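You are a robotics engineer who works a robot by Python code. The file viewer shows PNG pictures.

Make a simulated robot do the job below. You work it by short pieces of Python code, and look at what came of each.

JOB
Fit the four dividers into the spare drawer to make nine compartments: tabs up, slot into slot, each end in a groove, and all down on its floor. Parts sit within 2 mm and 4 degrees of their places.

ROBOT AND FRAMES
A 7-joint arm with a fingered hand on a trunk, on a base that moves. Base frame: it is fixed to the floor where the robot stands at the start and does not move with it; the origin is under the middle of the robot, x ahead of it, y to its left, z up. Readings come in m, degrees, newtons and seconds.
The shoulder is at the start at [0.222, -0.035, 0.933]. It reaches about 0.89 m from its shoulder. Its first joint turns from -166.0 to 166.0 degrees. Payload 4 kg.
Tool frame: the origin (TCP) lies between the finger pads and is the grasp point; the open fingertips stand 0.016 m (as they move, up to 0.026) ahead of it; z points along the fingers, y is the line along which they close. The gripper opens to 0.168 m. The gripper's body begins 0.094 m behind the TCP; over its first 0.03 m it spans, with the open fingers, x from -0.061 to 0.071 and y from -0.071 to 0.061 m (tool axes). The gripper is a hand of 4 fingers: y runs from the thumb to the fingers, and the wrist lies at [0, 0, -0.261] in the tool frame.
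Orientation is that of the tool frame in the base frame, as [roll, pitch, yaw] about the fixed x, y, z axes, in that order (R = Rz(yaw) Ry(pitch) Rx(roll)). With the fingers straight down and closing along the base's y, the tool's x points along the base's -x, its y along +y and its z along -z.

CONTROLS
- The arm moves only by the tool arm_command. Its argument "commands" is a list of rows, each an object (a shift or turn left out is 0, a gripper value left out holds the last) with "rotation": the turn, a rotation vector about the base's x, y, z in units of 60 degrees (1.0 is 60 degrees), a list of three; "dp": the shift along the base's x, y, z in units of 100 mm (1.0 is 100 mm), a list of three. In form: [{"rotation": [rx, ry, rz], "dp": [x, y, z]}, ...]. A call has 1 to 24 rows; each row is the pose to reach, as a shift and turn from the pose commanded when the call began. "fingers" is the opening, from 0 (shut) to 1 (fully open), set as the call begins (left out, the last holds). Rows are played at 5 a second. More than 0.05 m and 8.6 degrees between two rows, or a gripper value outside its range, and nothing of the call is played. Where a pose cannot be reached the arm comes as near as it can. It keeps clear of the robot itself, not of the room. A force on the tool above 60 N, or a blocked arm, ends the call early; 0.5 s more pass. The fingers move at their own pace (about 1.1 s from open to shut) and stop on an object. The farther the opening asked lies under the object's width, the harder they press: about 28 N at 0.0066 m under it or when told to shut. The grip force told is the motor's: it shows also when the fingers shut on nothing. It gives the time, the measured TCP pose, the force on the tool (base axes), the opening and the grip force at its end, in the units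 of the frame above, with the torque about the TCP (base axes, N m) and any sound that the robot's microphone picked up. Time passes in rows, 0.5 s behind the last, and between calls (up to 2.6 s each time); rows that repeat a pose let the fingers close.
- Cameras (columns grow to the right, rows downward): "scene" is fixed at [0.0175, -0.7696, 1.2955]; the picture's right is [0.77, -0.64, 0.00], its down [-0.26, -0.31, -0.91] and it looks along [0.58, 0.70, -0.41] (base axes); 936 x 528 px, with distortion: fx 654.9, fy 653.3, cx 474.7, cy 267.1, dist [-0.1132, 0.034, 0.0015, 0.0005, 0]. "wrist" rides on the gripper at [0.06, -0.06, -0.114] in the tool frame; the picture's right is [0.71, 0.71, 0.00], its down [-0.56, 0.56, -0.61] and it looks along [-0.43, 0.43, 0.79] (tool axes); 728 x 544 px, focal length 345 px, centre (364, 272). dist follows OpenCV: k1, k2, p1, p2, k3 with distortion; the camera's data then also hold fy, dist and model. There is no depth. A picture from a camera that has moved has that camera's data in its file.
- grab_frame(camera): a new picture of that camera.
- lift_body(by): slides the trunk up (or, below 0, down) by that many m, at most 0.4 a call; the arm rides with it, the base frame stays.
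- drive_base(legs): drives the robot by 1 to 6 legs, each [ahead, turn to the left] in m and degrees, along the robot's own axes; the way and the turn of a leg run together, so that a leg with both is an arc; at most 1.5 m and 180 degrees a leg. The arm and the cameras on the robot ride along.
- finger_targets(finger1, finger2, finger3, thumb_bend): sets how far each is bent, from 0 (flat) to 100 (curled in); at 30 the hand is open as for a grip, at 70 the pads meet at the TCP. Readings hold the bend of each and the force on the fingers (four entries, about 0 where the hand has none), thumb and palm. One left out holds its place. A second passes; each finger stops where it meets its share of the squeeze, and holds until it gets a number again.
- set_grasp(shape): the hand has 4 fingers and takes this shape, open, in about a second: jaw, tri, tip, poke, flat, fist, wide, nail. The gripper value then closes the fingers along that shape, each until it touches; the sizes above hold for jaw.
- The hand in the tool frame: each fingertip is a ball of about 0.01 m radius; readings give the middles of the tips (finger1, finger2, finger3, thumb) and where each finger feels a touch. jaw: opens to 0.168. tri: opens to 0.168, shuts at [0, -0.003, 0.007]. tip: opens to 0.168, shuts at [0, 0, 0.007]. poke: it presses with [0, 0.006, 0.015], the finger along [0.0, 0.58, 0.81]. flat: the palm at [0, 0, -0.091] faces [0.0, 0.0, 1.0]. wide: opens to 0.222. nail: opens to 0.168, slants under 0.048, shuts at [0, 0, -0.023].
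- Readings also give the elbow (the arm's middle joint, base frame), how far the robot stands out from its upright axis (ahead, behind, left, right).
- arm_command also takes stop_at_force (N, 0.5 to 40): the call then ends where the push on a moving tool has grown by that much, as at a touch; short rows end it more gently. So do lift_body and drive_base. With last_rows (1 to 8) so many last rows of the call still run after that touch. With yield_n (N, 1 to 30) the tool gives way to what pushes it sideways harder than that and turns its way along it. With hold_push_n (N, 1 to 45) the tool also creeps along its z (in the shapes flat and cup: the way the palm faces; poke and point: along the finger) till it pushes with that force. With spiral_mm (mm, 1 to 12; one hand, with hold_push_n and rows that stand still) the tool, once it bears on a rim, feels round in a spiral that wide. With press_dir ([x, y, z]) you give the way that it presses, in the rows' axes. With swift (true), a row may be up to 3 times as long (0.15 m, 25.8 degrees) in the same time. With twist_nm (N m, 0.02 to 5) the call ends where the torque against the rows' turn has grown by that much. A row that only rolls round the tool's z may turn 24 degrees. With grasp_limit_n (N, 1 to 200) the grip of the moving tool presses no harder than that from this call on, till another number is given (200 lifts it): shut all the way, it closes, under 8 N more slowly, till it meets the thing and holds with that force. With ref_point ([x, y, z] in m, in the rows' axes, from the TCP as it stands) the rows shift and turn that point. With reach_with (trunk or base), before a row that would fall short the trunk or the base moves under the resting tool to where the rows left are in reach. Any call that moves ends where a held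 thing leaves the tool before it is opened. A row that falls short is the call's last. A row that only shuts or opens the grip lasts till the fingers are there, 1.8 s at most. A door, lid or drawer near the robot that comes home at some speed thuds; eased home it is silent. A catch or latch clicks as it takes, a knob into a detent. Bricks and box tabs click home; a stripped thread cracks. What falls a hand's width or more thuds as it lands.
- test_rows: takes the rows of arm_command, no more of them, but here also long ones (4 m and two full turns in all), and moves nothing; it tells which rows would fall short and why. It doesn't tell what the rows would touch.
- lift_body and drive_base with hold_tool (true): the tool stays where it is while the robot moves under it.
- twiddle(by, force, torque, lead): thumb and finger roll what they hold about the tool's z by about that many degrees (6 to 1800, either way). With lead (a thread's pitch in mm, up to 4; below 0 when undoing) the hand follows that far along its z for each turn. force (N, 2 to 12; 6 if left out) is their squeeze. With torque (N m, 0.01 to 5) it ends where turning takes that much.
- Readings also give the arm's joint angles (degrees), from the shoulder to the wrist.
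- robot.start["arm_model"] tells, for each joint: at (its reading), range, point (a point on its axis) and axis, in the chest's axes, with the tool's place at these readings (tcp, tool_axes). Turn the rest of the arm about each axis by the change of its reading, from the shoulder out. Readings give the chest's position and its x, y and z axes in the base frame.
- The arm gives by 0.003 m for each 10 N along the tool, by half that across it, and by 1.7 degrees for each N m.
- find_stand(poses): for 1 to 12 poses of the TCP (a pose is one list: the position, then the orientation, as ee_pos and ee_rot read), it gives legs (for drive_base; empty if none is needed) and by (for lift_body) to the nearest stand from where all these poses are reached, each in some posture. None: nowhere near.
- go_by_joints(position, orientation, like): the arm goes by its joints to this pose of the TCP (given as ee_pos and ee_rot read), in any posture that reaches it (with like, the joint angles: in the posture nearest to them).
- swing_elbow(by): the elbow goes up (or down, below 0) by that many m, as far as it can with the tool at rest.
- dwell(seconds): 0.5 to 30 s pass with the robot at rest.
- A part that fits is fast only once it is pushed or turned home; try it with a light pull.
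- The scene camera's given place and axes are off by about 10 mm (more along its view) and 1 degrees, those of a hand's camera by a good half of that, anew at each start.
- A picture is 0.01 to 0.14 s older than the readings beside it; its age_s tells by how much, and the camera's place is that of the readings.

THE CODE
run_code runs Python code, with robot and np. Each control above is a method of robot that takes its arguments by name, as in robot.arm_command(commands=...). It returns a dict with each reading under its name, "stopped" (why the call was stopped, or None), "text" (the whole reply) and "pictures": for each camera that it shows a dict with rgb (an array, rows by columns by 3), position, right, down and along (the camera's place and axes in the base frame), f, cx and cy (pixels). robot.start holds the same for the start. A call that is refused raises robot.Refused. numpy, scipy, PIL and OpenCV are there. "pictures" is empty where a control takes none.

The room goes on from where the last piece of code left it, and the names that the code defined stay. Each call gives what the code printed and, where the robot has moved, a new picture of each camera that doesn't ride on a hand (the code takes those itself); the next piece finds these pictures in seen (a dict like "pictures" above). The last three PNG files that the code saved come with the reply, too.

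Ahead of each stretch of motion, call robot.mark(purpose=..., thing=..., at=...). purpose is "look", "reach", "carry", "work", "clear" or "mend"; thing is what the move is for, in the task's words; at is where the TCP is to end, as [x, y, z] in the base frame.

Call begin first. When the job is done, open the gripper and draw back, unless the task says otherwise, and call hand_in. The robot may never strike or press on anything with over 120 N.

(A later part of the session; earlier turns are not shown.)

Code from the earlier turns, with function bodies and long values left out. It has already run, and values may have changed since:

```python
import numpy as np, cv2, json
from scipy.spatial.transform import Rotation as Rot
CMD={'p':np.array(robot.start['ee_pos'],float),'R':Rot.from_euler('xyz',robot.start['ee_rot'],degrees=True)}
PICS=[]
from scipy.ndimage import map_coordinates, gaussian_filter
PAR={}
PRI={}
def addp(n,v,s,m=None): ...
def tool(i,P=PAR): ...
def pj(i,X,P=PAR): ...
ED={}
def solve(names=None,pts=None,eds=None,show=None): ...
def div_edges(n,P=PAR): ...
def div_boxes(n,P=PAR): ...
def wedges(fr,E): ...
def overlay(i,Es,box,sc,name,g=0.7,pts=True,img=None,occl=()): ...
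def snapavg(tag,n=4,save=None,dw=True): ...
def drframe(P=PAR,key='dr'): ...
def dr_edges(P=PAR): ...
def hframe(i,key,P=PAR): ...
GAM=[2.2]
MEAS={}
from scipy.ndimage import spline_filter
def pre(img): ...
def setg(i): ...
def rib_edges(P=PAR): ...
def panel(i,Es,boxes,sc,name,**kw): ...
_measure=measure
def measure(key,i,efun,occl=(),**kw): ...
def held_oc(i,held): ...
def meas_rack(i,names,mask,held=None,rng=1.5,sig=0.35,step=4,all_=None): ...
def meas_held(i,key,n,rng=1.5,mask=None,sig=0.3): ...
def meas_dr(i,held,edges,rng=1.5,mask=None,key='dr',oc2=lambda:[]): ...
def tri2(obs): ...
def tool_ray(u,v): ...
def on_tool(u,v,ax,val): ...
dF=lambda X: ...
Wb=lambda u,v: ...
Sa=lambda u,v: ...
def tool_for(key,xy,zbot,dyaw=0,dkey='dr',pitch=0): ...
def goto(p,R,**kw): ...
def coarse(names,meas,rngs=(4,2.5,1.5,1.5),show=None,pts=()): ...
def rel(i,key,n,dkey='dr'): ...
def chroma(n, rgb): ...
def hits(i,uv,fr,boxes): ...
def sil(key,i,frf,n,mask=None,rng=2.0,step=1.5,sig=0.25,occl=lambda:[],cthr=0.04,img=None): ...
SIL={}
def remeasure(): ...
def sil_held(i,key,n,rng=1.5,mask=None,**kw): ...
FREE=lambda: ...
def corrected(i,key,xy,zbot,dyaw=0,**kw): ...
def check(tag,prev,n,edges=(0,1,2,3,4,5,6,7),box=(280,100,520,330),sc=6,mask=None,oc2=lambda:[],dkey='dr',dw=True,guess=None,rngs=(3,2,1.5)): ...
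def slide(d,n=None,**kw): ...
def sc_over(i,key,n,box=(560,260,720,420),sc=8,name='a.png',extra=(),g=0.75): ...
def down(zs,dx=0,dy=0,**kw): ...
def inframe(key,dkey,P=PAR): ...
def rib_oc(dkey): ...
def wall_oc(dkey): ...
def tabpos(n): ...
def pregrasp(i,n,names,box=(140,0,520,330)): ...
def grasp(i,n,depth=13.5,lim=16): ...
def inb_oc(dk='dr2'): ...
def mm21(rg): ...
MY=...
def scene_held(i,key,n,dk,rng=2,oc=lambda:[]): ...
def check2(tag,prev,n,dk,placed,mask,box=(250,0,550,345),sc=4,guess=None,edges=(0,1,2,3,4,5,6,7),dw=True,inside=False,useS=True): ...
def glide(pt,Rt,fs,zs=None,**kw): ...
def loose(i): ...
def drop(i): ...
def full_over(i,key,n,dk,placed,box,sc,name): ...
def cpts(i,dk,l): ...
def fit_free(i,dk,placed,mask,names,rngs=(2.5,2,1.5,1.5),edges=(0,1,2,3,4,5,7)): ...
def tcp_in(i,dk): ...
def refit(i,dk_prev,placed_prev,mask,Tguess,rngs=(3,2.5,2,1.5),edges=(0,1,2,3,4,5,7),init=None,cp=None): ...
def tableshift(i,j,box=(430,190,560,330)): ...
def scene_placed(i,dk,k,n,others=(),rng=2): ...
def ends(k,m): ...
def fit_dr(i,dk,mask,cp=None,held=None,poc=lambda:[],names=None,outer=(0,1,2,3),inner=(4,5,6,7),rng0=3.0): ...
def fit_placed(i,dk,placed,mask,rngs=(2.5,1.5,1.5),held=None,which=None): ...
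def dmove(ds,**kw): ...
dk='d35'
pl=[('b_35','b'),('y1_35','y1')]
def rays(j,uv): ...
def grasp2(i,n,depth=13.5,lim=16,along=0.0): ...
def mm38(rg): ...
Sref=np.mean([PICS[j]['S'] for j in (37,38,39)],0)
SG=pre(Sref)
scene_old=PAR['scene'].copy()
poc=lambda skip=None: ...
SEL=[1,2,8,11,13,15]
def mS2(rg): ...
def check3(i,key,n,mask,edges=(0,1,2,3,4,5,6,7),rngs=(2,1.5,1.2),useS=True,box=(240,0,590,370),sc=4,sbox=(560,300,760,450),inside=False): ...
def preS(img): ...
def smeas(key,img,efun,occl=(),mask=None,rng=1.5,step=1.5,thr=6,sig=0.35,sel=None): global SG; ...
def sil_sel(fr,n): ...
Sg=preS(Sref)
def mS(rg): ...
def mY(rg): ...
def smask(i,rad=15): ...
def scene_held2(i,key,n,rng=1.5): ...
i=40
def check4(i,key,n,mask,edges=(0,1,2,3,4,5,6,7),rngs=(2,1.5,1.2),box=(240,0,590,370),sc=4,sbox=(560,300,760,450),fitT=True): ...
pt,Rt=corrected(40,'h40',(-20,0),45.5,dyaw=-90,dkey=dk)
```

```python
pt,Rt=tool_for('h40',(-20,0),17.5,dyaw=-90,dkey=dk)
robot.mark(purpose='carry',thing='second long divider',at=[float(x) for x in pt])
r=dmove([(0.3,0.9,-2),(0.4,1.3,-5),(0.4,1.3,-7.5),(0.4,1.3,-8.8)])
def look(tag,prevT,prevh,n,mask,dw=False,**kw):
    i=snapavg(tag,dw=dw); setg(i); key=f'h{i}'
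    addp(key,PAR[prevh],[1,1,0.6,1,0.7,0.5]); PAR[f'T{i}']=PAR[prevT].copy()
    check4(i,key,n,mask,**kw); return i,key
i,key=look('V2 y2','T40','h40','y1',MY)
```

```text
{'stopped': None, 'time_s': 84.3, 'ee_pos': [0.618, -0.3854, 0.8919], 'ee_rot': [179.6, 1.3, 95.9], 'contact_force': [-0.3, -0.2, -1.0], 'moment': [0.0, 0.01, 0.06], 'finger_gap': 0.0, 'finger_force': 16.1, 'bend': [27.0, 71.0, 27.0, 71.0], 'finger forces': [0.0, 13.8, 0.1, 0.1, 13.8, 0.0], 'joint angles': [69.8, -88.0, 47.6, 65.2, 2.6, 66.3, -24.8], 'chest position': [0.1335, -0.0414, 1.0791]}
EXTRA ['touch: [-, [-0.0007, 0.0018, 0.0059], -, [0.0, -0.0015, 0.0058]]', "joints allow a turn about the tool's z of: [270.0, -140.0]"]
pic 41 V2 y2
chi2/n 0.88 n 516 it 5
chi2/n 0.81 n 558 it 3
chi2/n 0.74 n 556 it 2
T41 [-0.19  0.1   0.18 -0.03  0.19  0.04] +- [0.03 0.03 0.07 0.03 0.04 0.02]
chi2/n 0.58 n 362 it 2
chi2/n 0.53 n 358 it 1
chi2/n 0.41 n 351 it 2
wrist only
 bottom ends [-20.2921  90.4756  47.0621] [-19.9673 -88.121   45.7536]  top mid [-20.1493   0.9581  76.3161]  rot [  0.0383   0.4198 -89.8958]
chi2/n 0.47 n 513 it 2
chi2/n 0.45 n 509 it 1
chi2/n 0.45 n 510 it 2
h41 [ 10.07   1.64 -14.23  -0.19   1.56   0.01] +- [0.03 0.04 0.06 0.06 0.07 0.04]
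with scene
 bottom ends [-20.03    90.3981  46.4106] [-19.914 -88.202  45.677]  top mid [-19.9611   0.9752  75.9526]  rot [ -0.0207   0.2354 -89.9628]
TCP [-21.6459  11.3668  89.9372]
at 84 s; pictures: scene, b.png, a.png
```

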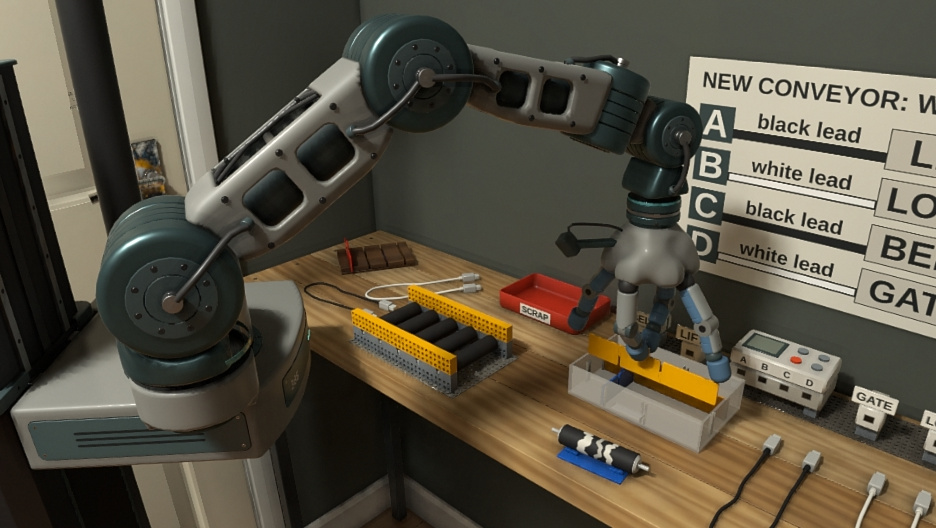

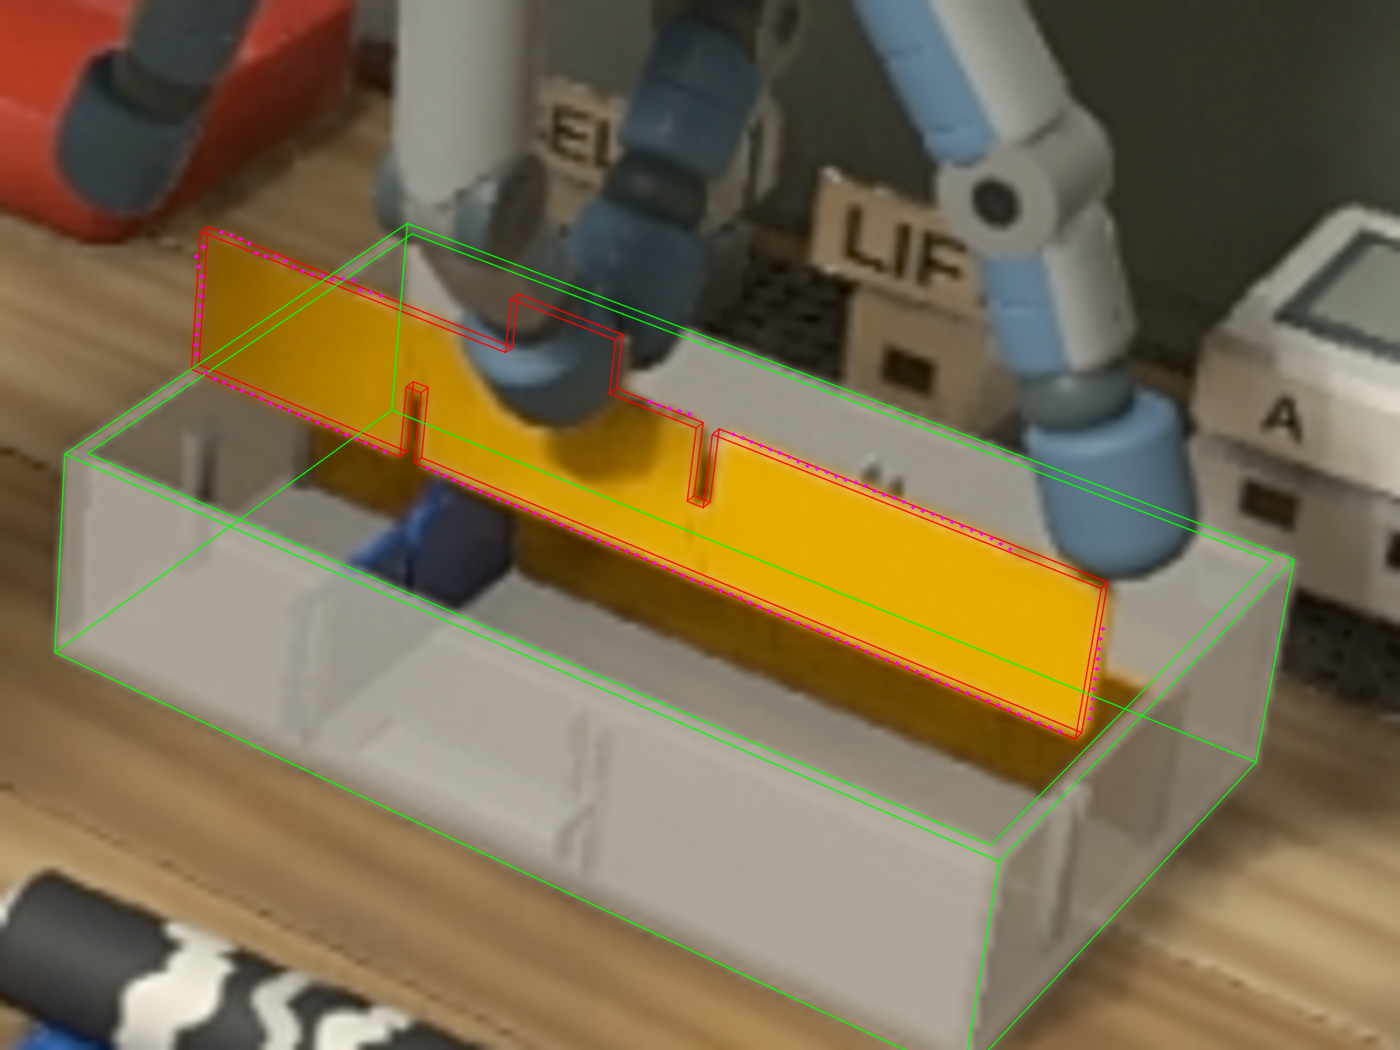

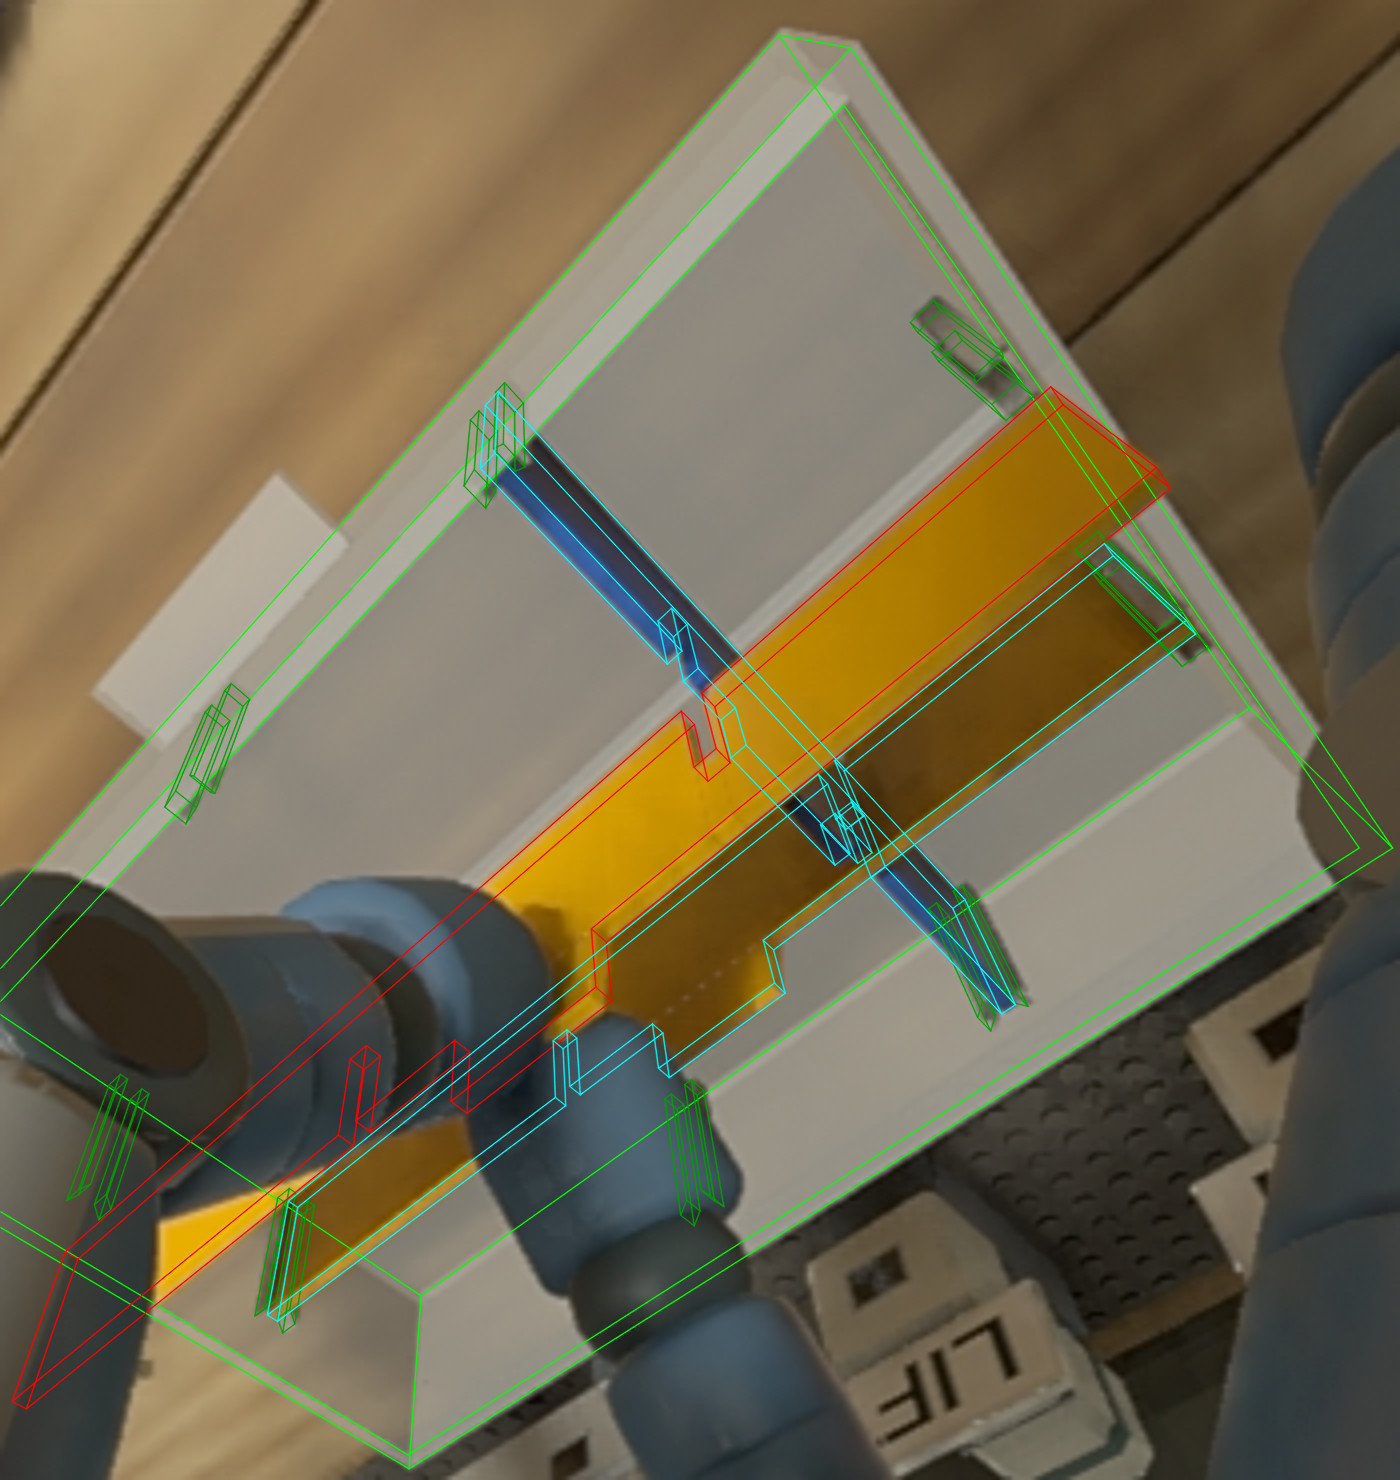

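```python
def initT(i,j):
    """tool pose of picture i = tool pose of picture j + commanded step"""
    pj_,Rj=tool(j); c=PICS[i]; want=pj_+c['cmd'][0]-PICS[j]['cmd'][0]; Rw=(c['cmd'][1]*PICS[j]['cmd'][1].inv()).as_matrix()@Rj
    PAR[f'T{i}']=np.r_[(want-c['p0'])*1000,Rot.from_matrix(Rw@c['R0'].T).as_rotvec(degrees=True)]
    PRI[f'T{i}']=(PAR[f'T{i}'].copy(),np.array([2,2,2,.1,.1,.1]))
def fitT(i,key,n,mask,edges=(0,1,2,3,4,5,6,7)):
    poc=lambda skip=None: [(inframe(k,dk),div_boxes(m)) for k,m in pl if k!=skip]
    def mo(rg): measure(('dr',i),i,lambda P: wedges(drframe(P,dk),dr_edges(P)),lambda: held_oc(i,(key,n))+poc(),mask=mask,rng=rg,thr=12,sig=0.35,sel=np.isin(np.arange(16),[e for e in edges if e in (0,1,2,11)]+[11])); return [('dr',i)]
    coarse([f'T{i}'],mo,(3,2,1.5))
addp('h41',PAR['h40'],[.3,.3,.3,.5,.5,.3])
initT(41,40); print(PAR['T41']); fitT(41,'h41','y1',MY); check4(41,'h41','y1',MY,rngs=(1.2,1.2))
```

```text
[ 0.0137 -0.9646 -1.1948 -0.0373 -0.2239  0.0301]
chi2/n 0.16 n 228 it 8
chi2/n 0.04 n 223 it 1
chi2/n 0.04 n 223 it 0
T41 [-0.44 -0.5  -0.65  0.01 -0.17  0.03] +- [0.12 0.04 0.08 0.04 0.09 0.02]
chi2/n 0.30 n 563 it 2
chi2/n 0.28 n 563 it 1
T41 [-0.3  -0.35 -0.99 -0.06 -0.34  0.01] +- [0.03 0.03 0.07 0.03 0.04 0.01]
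chi2/n 0.37 n 353 it 2
chi2/n 0.38 n 351 it 1
wrist only
 bottom ends [-19.9716  89.9351  45.7607] [-20.0521 -88.6661  45.3856]  top mid [-20.3487   0.5718  75.4802]  rot [  0.6453   0.1203 -90.0258]
chi2/n 0.42 n 513 it 2
chi2/n 0.42 n 509 it 1
chi2/n 0.43 n 511 it 1
h41 [ 10.01   1.03 -13.02   0.07   1.34  -0.1 ] +- [0.03 0.04 0.06 0.06 0.06 0.04]
with scene
 bottom ends [-20.0453  89.8611  46.0087] [-20.369  -88.7401  46.229 ]  top mid [-20.6081   0.5981  76.0251]  rot [  0.7682  -0.0707 -90.1038]
TCP [-21.7964  10.9311  88.7757]
at 84 s; pictures: b.png, a.png
```

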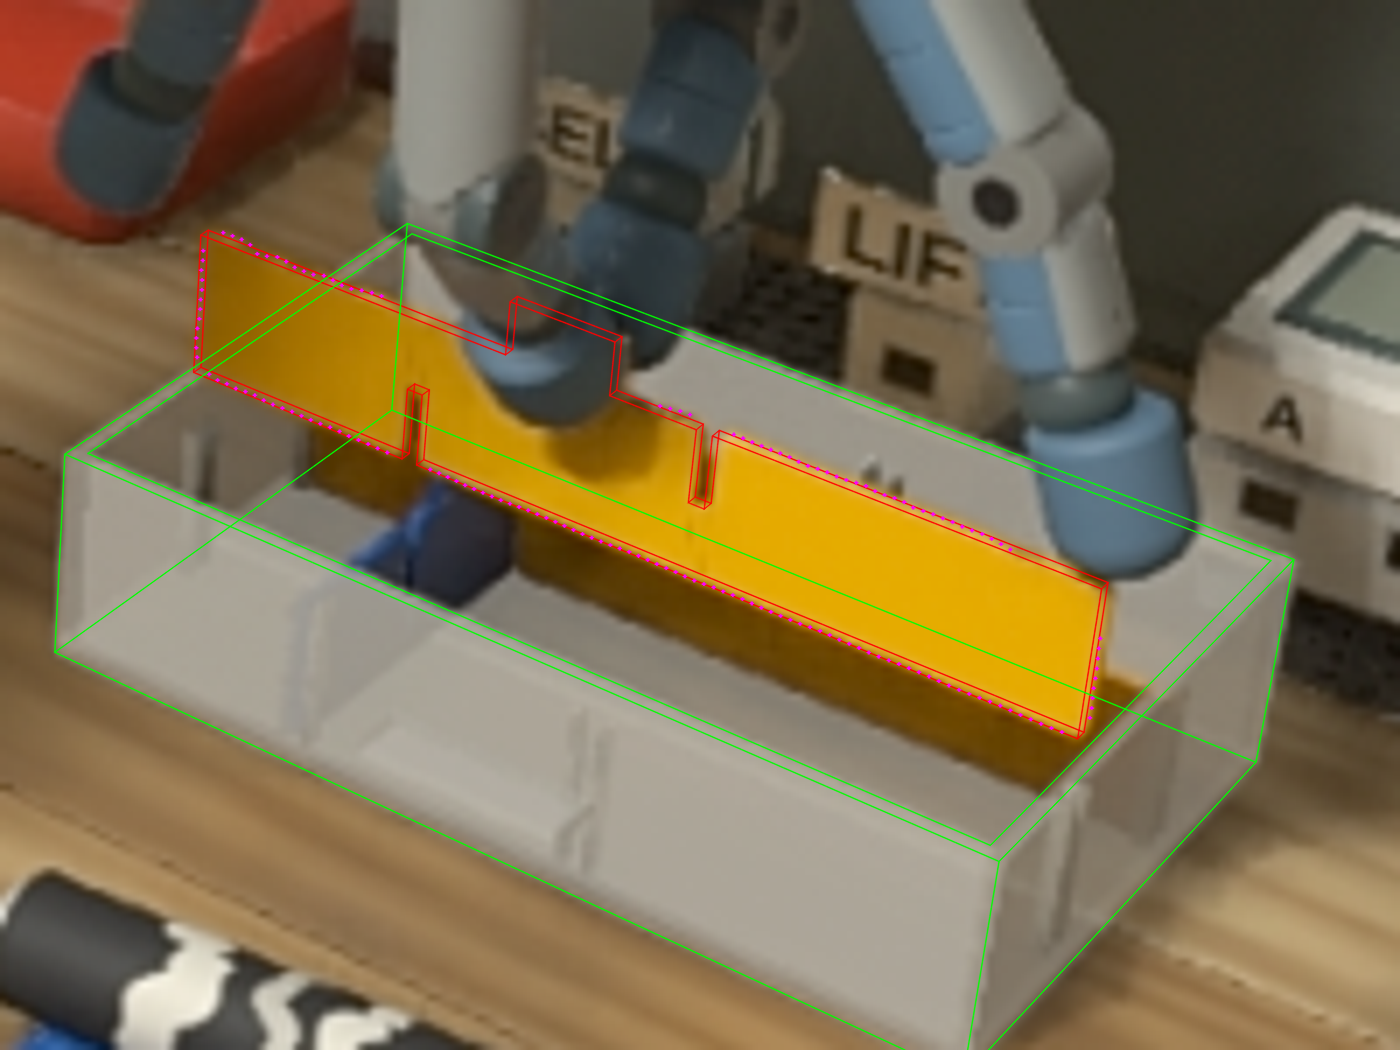

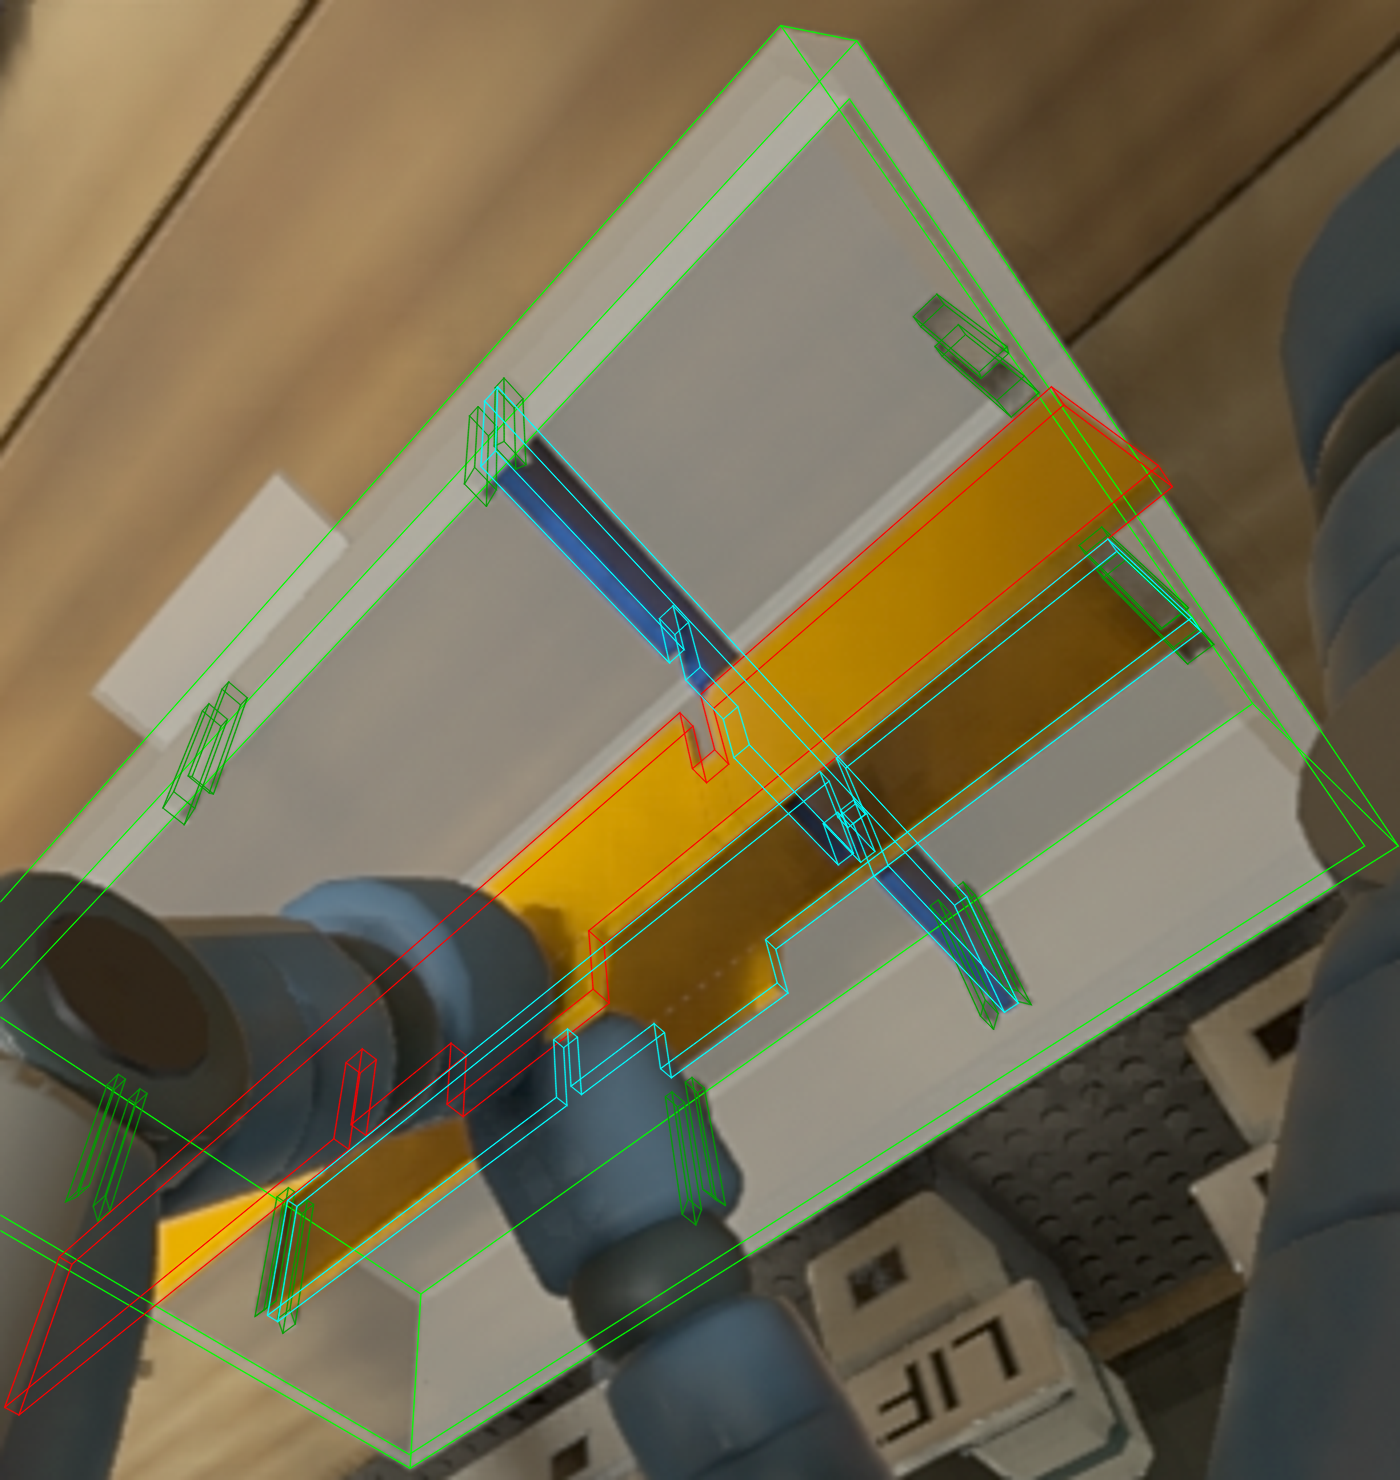

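```python
def look(tag,j,n,mask,dw=False,**kw):
    i=snapavg(tag,dw=dw); setg(i); key=f'h{i}'
    addp(key,PAR[f'h{j}'],[.5,.5,.4,.7,.8,.3]); initT(i,j); fitT(i,key,n,mask)
    check4(i,key,n,mask,rngs=(1.3,1.2),**kw); return i,key
r=dmove([(0.15,-0.6,-0.4),(0.2,-0.65,-1.5),(0.2,-0.65,-2.8),(0.2,-0.65,-4.0)])
i,key=look('V3 y2',41,'y1',MY)
```

```text
{'stopped': None, 'time_s': 85.4, 'ee_pos': [0.6181, -0.3858, 0.887], 'ee_rot': [179.7, 1.3, 95.9], 'contact_force': [0.0, -0.5, -0.4], 'moment': [0.01, 0.0, -0.02], 'finger_gap': 0.0, 'finger_force': 16.1, 'bend': [27.0, 71.0, 27.0, 71.0], 'finger forces': [0.0, 13.7, 0.1, 0.0, 13.7, 0.1], 'joint angles': [69.7, -87.9, 48.1, 65.3, 2.5, 65.8, -24.7], 'chest position': [0.1336, -0.0414, 1.0791]}
EXTRA ['touch: [-, [0.0002, 0.0026, 0.0056], -, [-0.0005, -0.0007, 0.0069]]', "joints allow a turn about the tool's z of: [270.0, -140.0]"]
pic 42 V3 y2
chi2/n 0.95 n 227 it 6
chi2/n 0.05 n 225 it 1
chi2/n 0.05 n 227 it 0
T42 [-0.38  0.07 -0.23  0.01 -0.31  0.02] +- [0.12 0.04 0.08 0.03 0.09 0.02]
chi2/n 0.34 n 573 it 2
chi2/n 0.26 n 565 it 1
T42 [-0.06  0.23 -0.47 -0.09 -0.34  0.01] +- [0.02 0.03 0.06 0.02 0.04 0.01]
chi2/n 0.56 n 360 it 3
chi2/n 0.53 n 355 it 2
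wrist only
 bottom ends [-19.1484  90.0426  41.0728] [-19.1646 -88.5588  40.754 ]  top mid [-19.2595   0.6885  70.8222]  rot [  0.1973   0.1023 -90.0052]
chi2/n 0.54 n 515 it 2
chi2/n 0.50 n 513 it 2
chi2/n 0.49 n 514 it 2
h42 [ 10.05   1.21 -12.91  -0.47   1.04  -0.17] +- [0.03 0.04 0.06 0.06 0.07 0.04]
with scene
 bottom ends [-19.1851  89.8977  41.2113] [-19.7338 -88.6995  42.3391]  top mid [-19.5477   0.7882  71.6835]  rot [  0.1701  -0.3618 -90.176 ]
TCP [-20.8996  11.1558  84.3315]
at 85 s; pictures: scene, b.png, a.png
```

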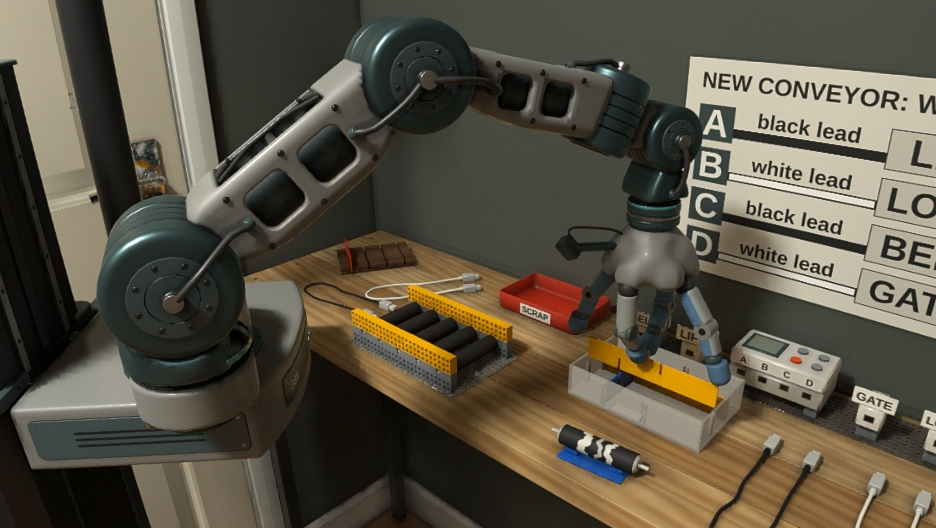

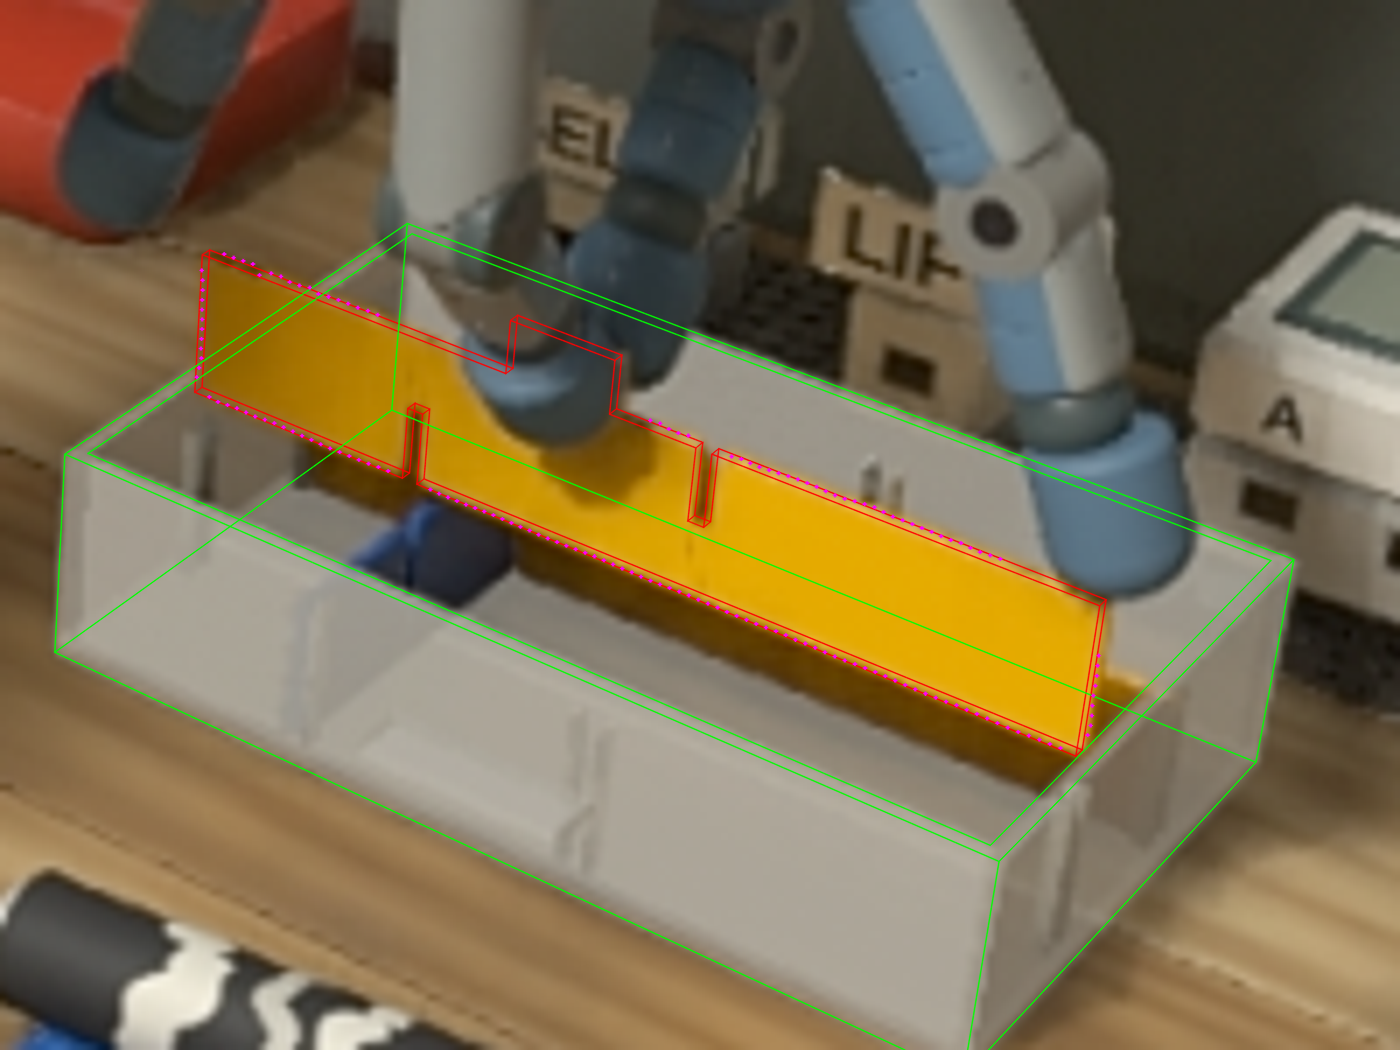

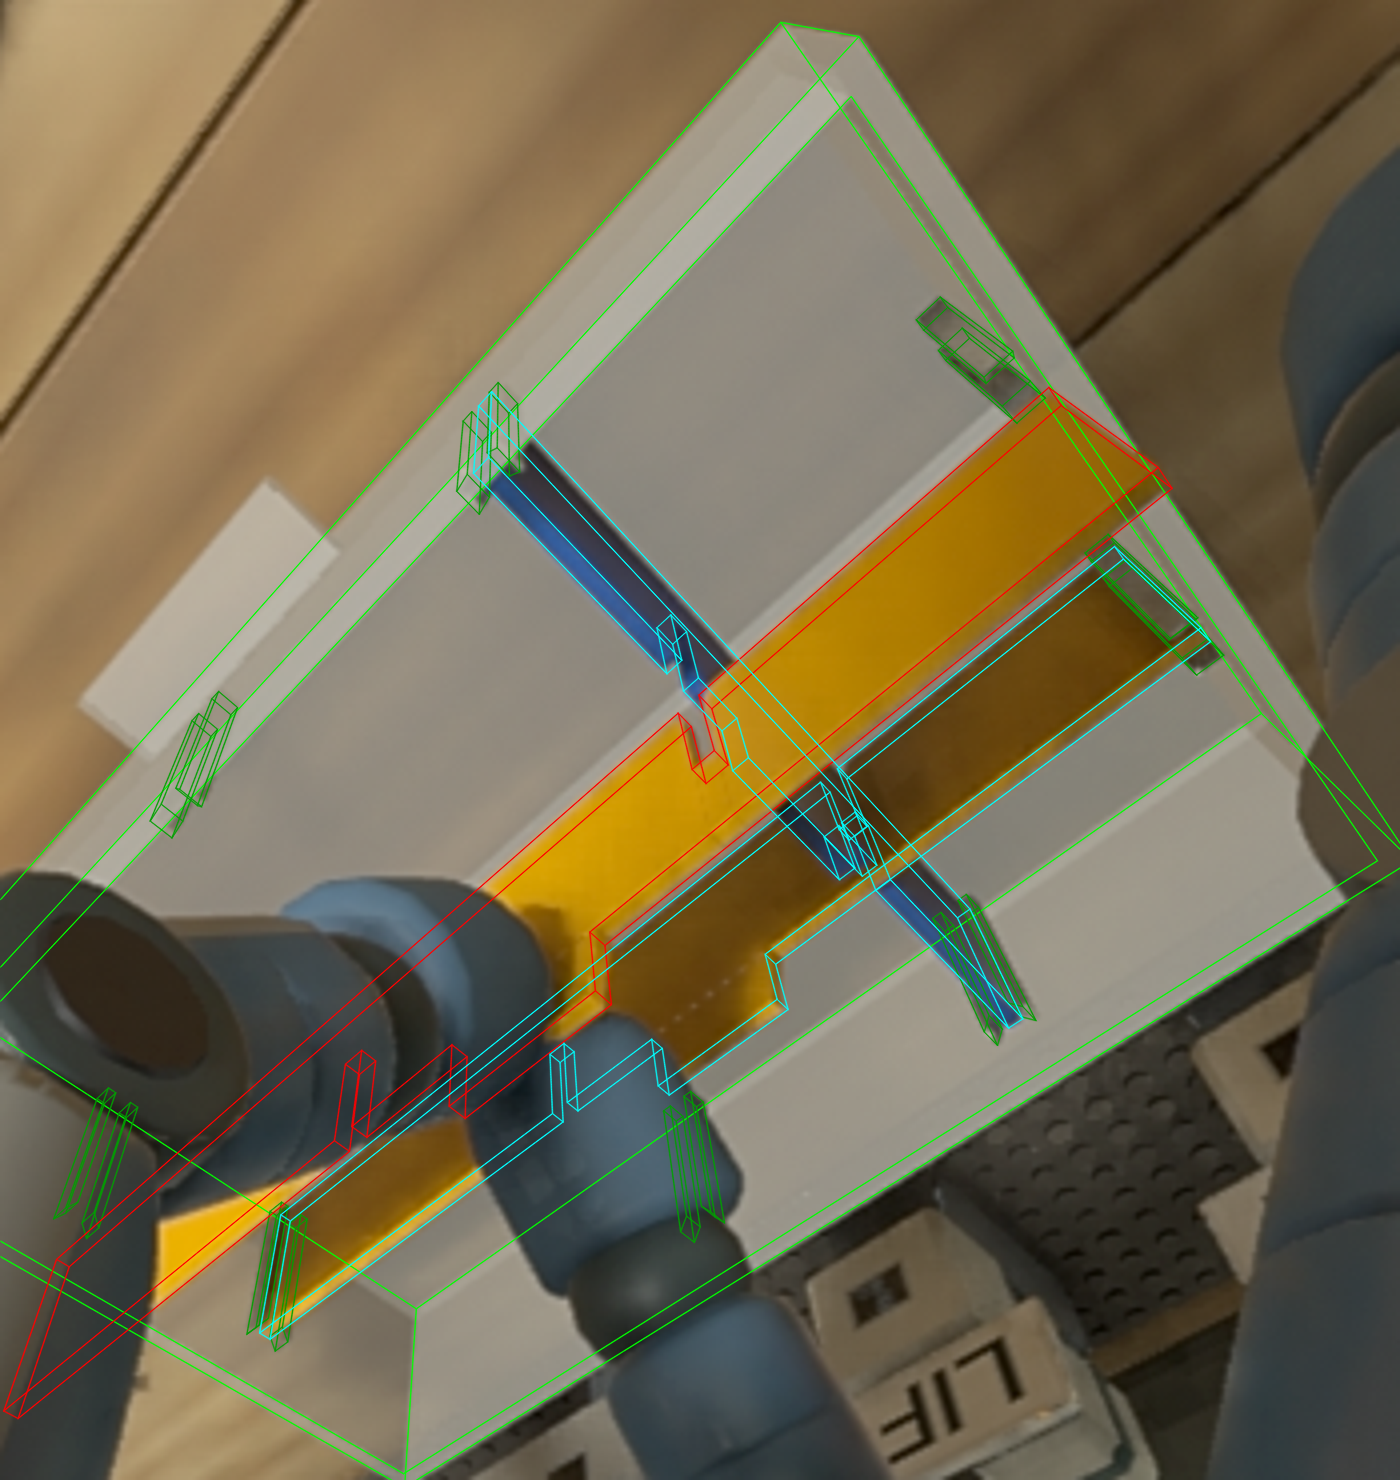

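```python
r=dmove([(-0.4,-0.3,-1),(-0.6,-0.4,-2.7),(-0.6,-0.4,-4.4),(-0.6,-0.4,-5.8)])
i,key=look('V4 y2',42,'y1',MY)
```

```text
{'stopped': None, 'time_s': 86.6, 'ee_pos': [0.6186, -0.3869, 0.8819], 'ee_rot': [179.7, 1.3, 95.8], 'contact_force': [0.2, -0.4, 0.6], 'moment': [-0.02, 0.02, 0.02], 'finger_gap': 0.0, 'finger_force': 16.5, 'bend': [27.0, 71.0, 27.0, 71.0], 'finger forces': [0.0, 13.7, 0.0, 0.1, 13.7, 0.0], 'joint angles': [69.9, -88.0, 48.5, 65.6, 2.5, 65.0, -24.8], 'chest position': [0.1336, -0.0414, 1.0791]}
EXTRA ['touch: [-, [0.0003, 0.002, 0.0053], -, [-0.0012, -0.0006, 0.0058]]', "joints allow a turn about the tool's z of: [190.0, -140.0]"]
pic 43 V4 y2
chi2/n 0.04 n 219 it 3
chi2/n 0.04 n 221 it 0
chi2/n 0.04 n 220 it 0
T43 [-0.57  0.64 -0.32  0.   -0.21  0.09] +- [0.11 0.04 0.09 0.03 0.09 0.02]
chi2/n 0.27 n 564 it 2
chi2/n 0.28 n 563 it 1
T43 [-0.33  0.78 -0.59 -0.08 -0.31  0.08] +- [0.02 0.03 0.06 0.02 0.04 0.01]
chi2/n 0.65 n 357 it 3
chi2/n 0.50 n 355 it 2
wrist only
 bottom ends [-19.6868  89.6338  36.3865] [-19.6854 -88.9645  35.299 ]  top mid [-19.9017   0.1525  65.7504]  rot [  0.413    0.3489 -89.9996]
chi2/n 0.47 n 512 it 2
chi2/n 0.46 n 511 it 1
chi2/n 0.45 n 510 it 1
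h43 [ 10.03   1.07 -12.96  -0.15   1.41  -0.18] +- [0.04 0.04 0.07 0.06 0.07 0.04]
with scene
 bottom ends [-19.7367  89.5026  36.5921] [-20.2649 -89.0983  36.5823]  top mid [-20.2728   0.2013  66.495 ]  rot [  0.521    0.0031 -90.1695]
TCP [-21.498   10.5477  79.1932]
at 87 s; pictures: scene, b.png, a.png
```

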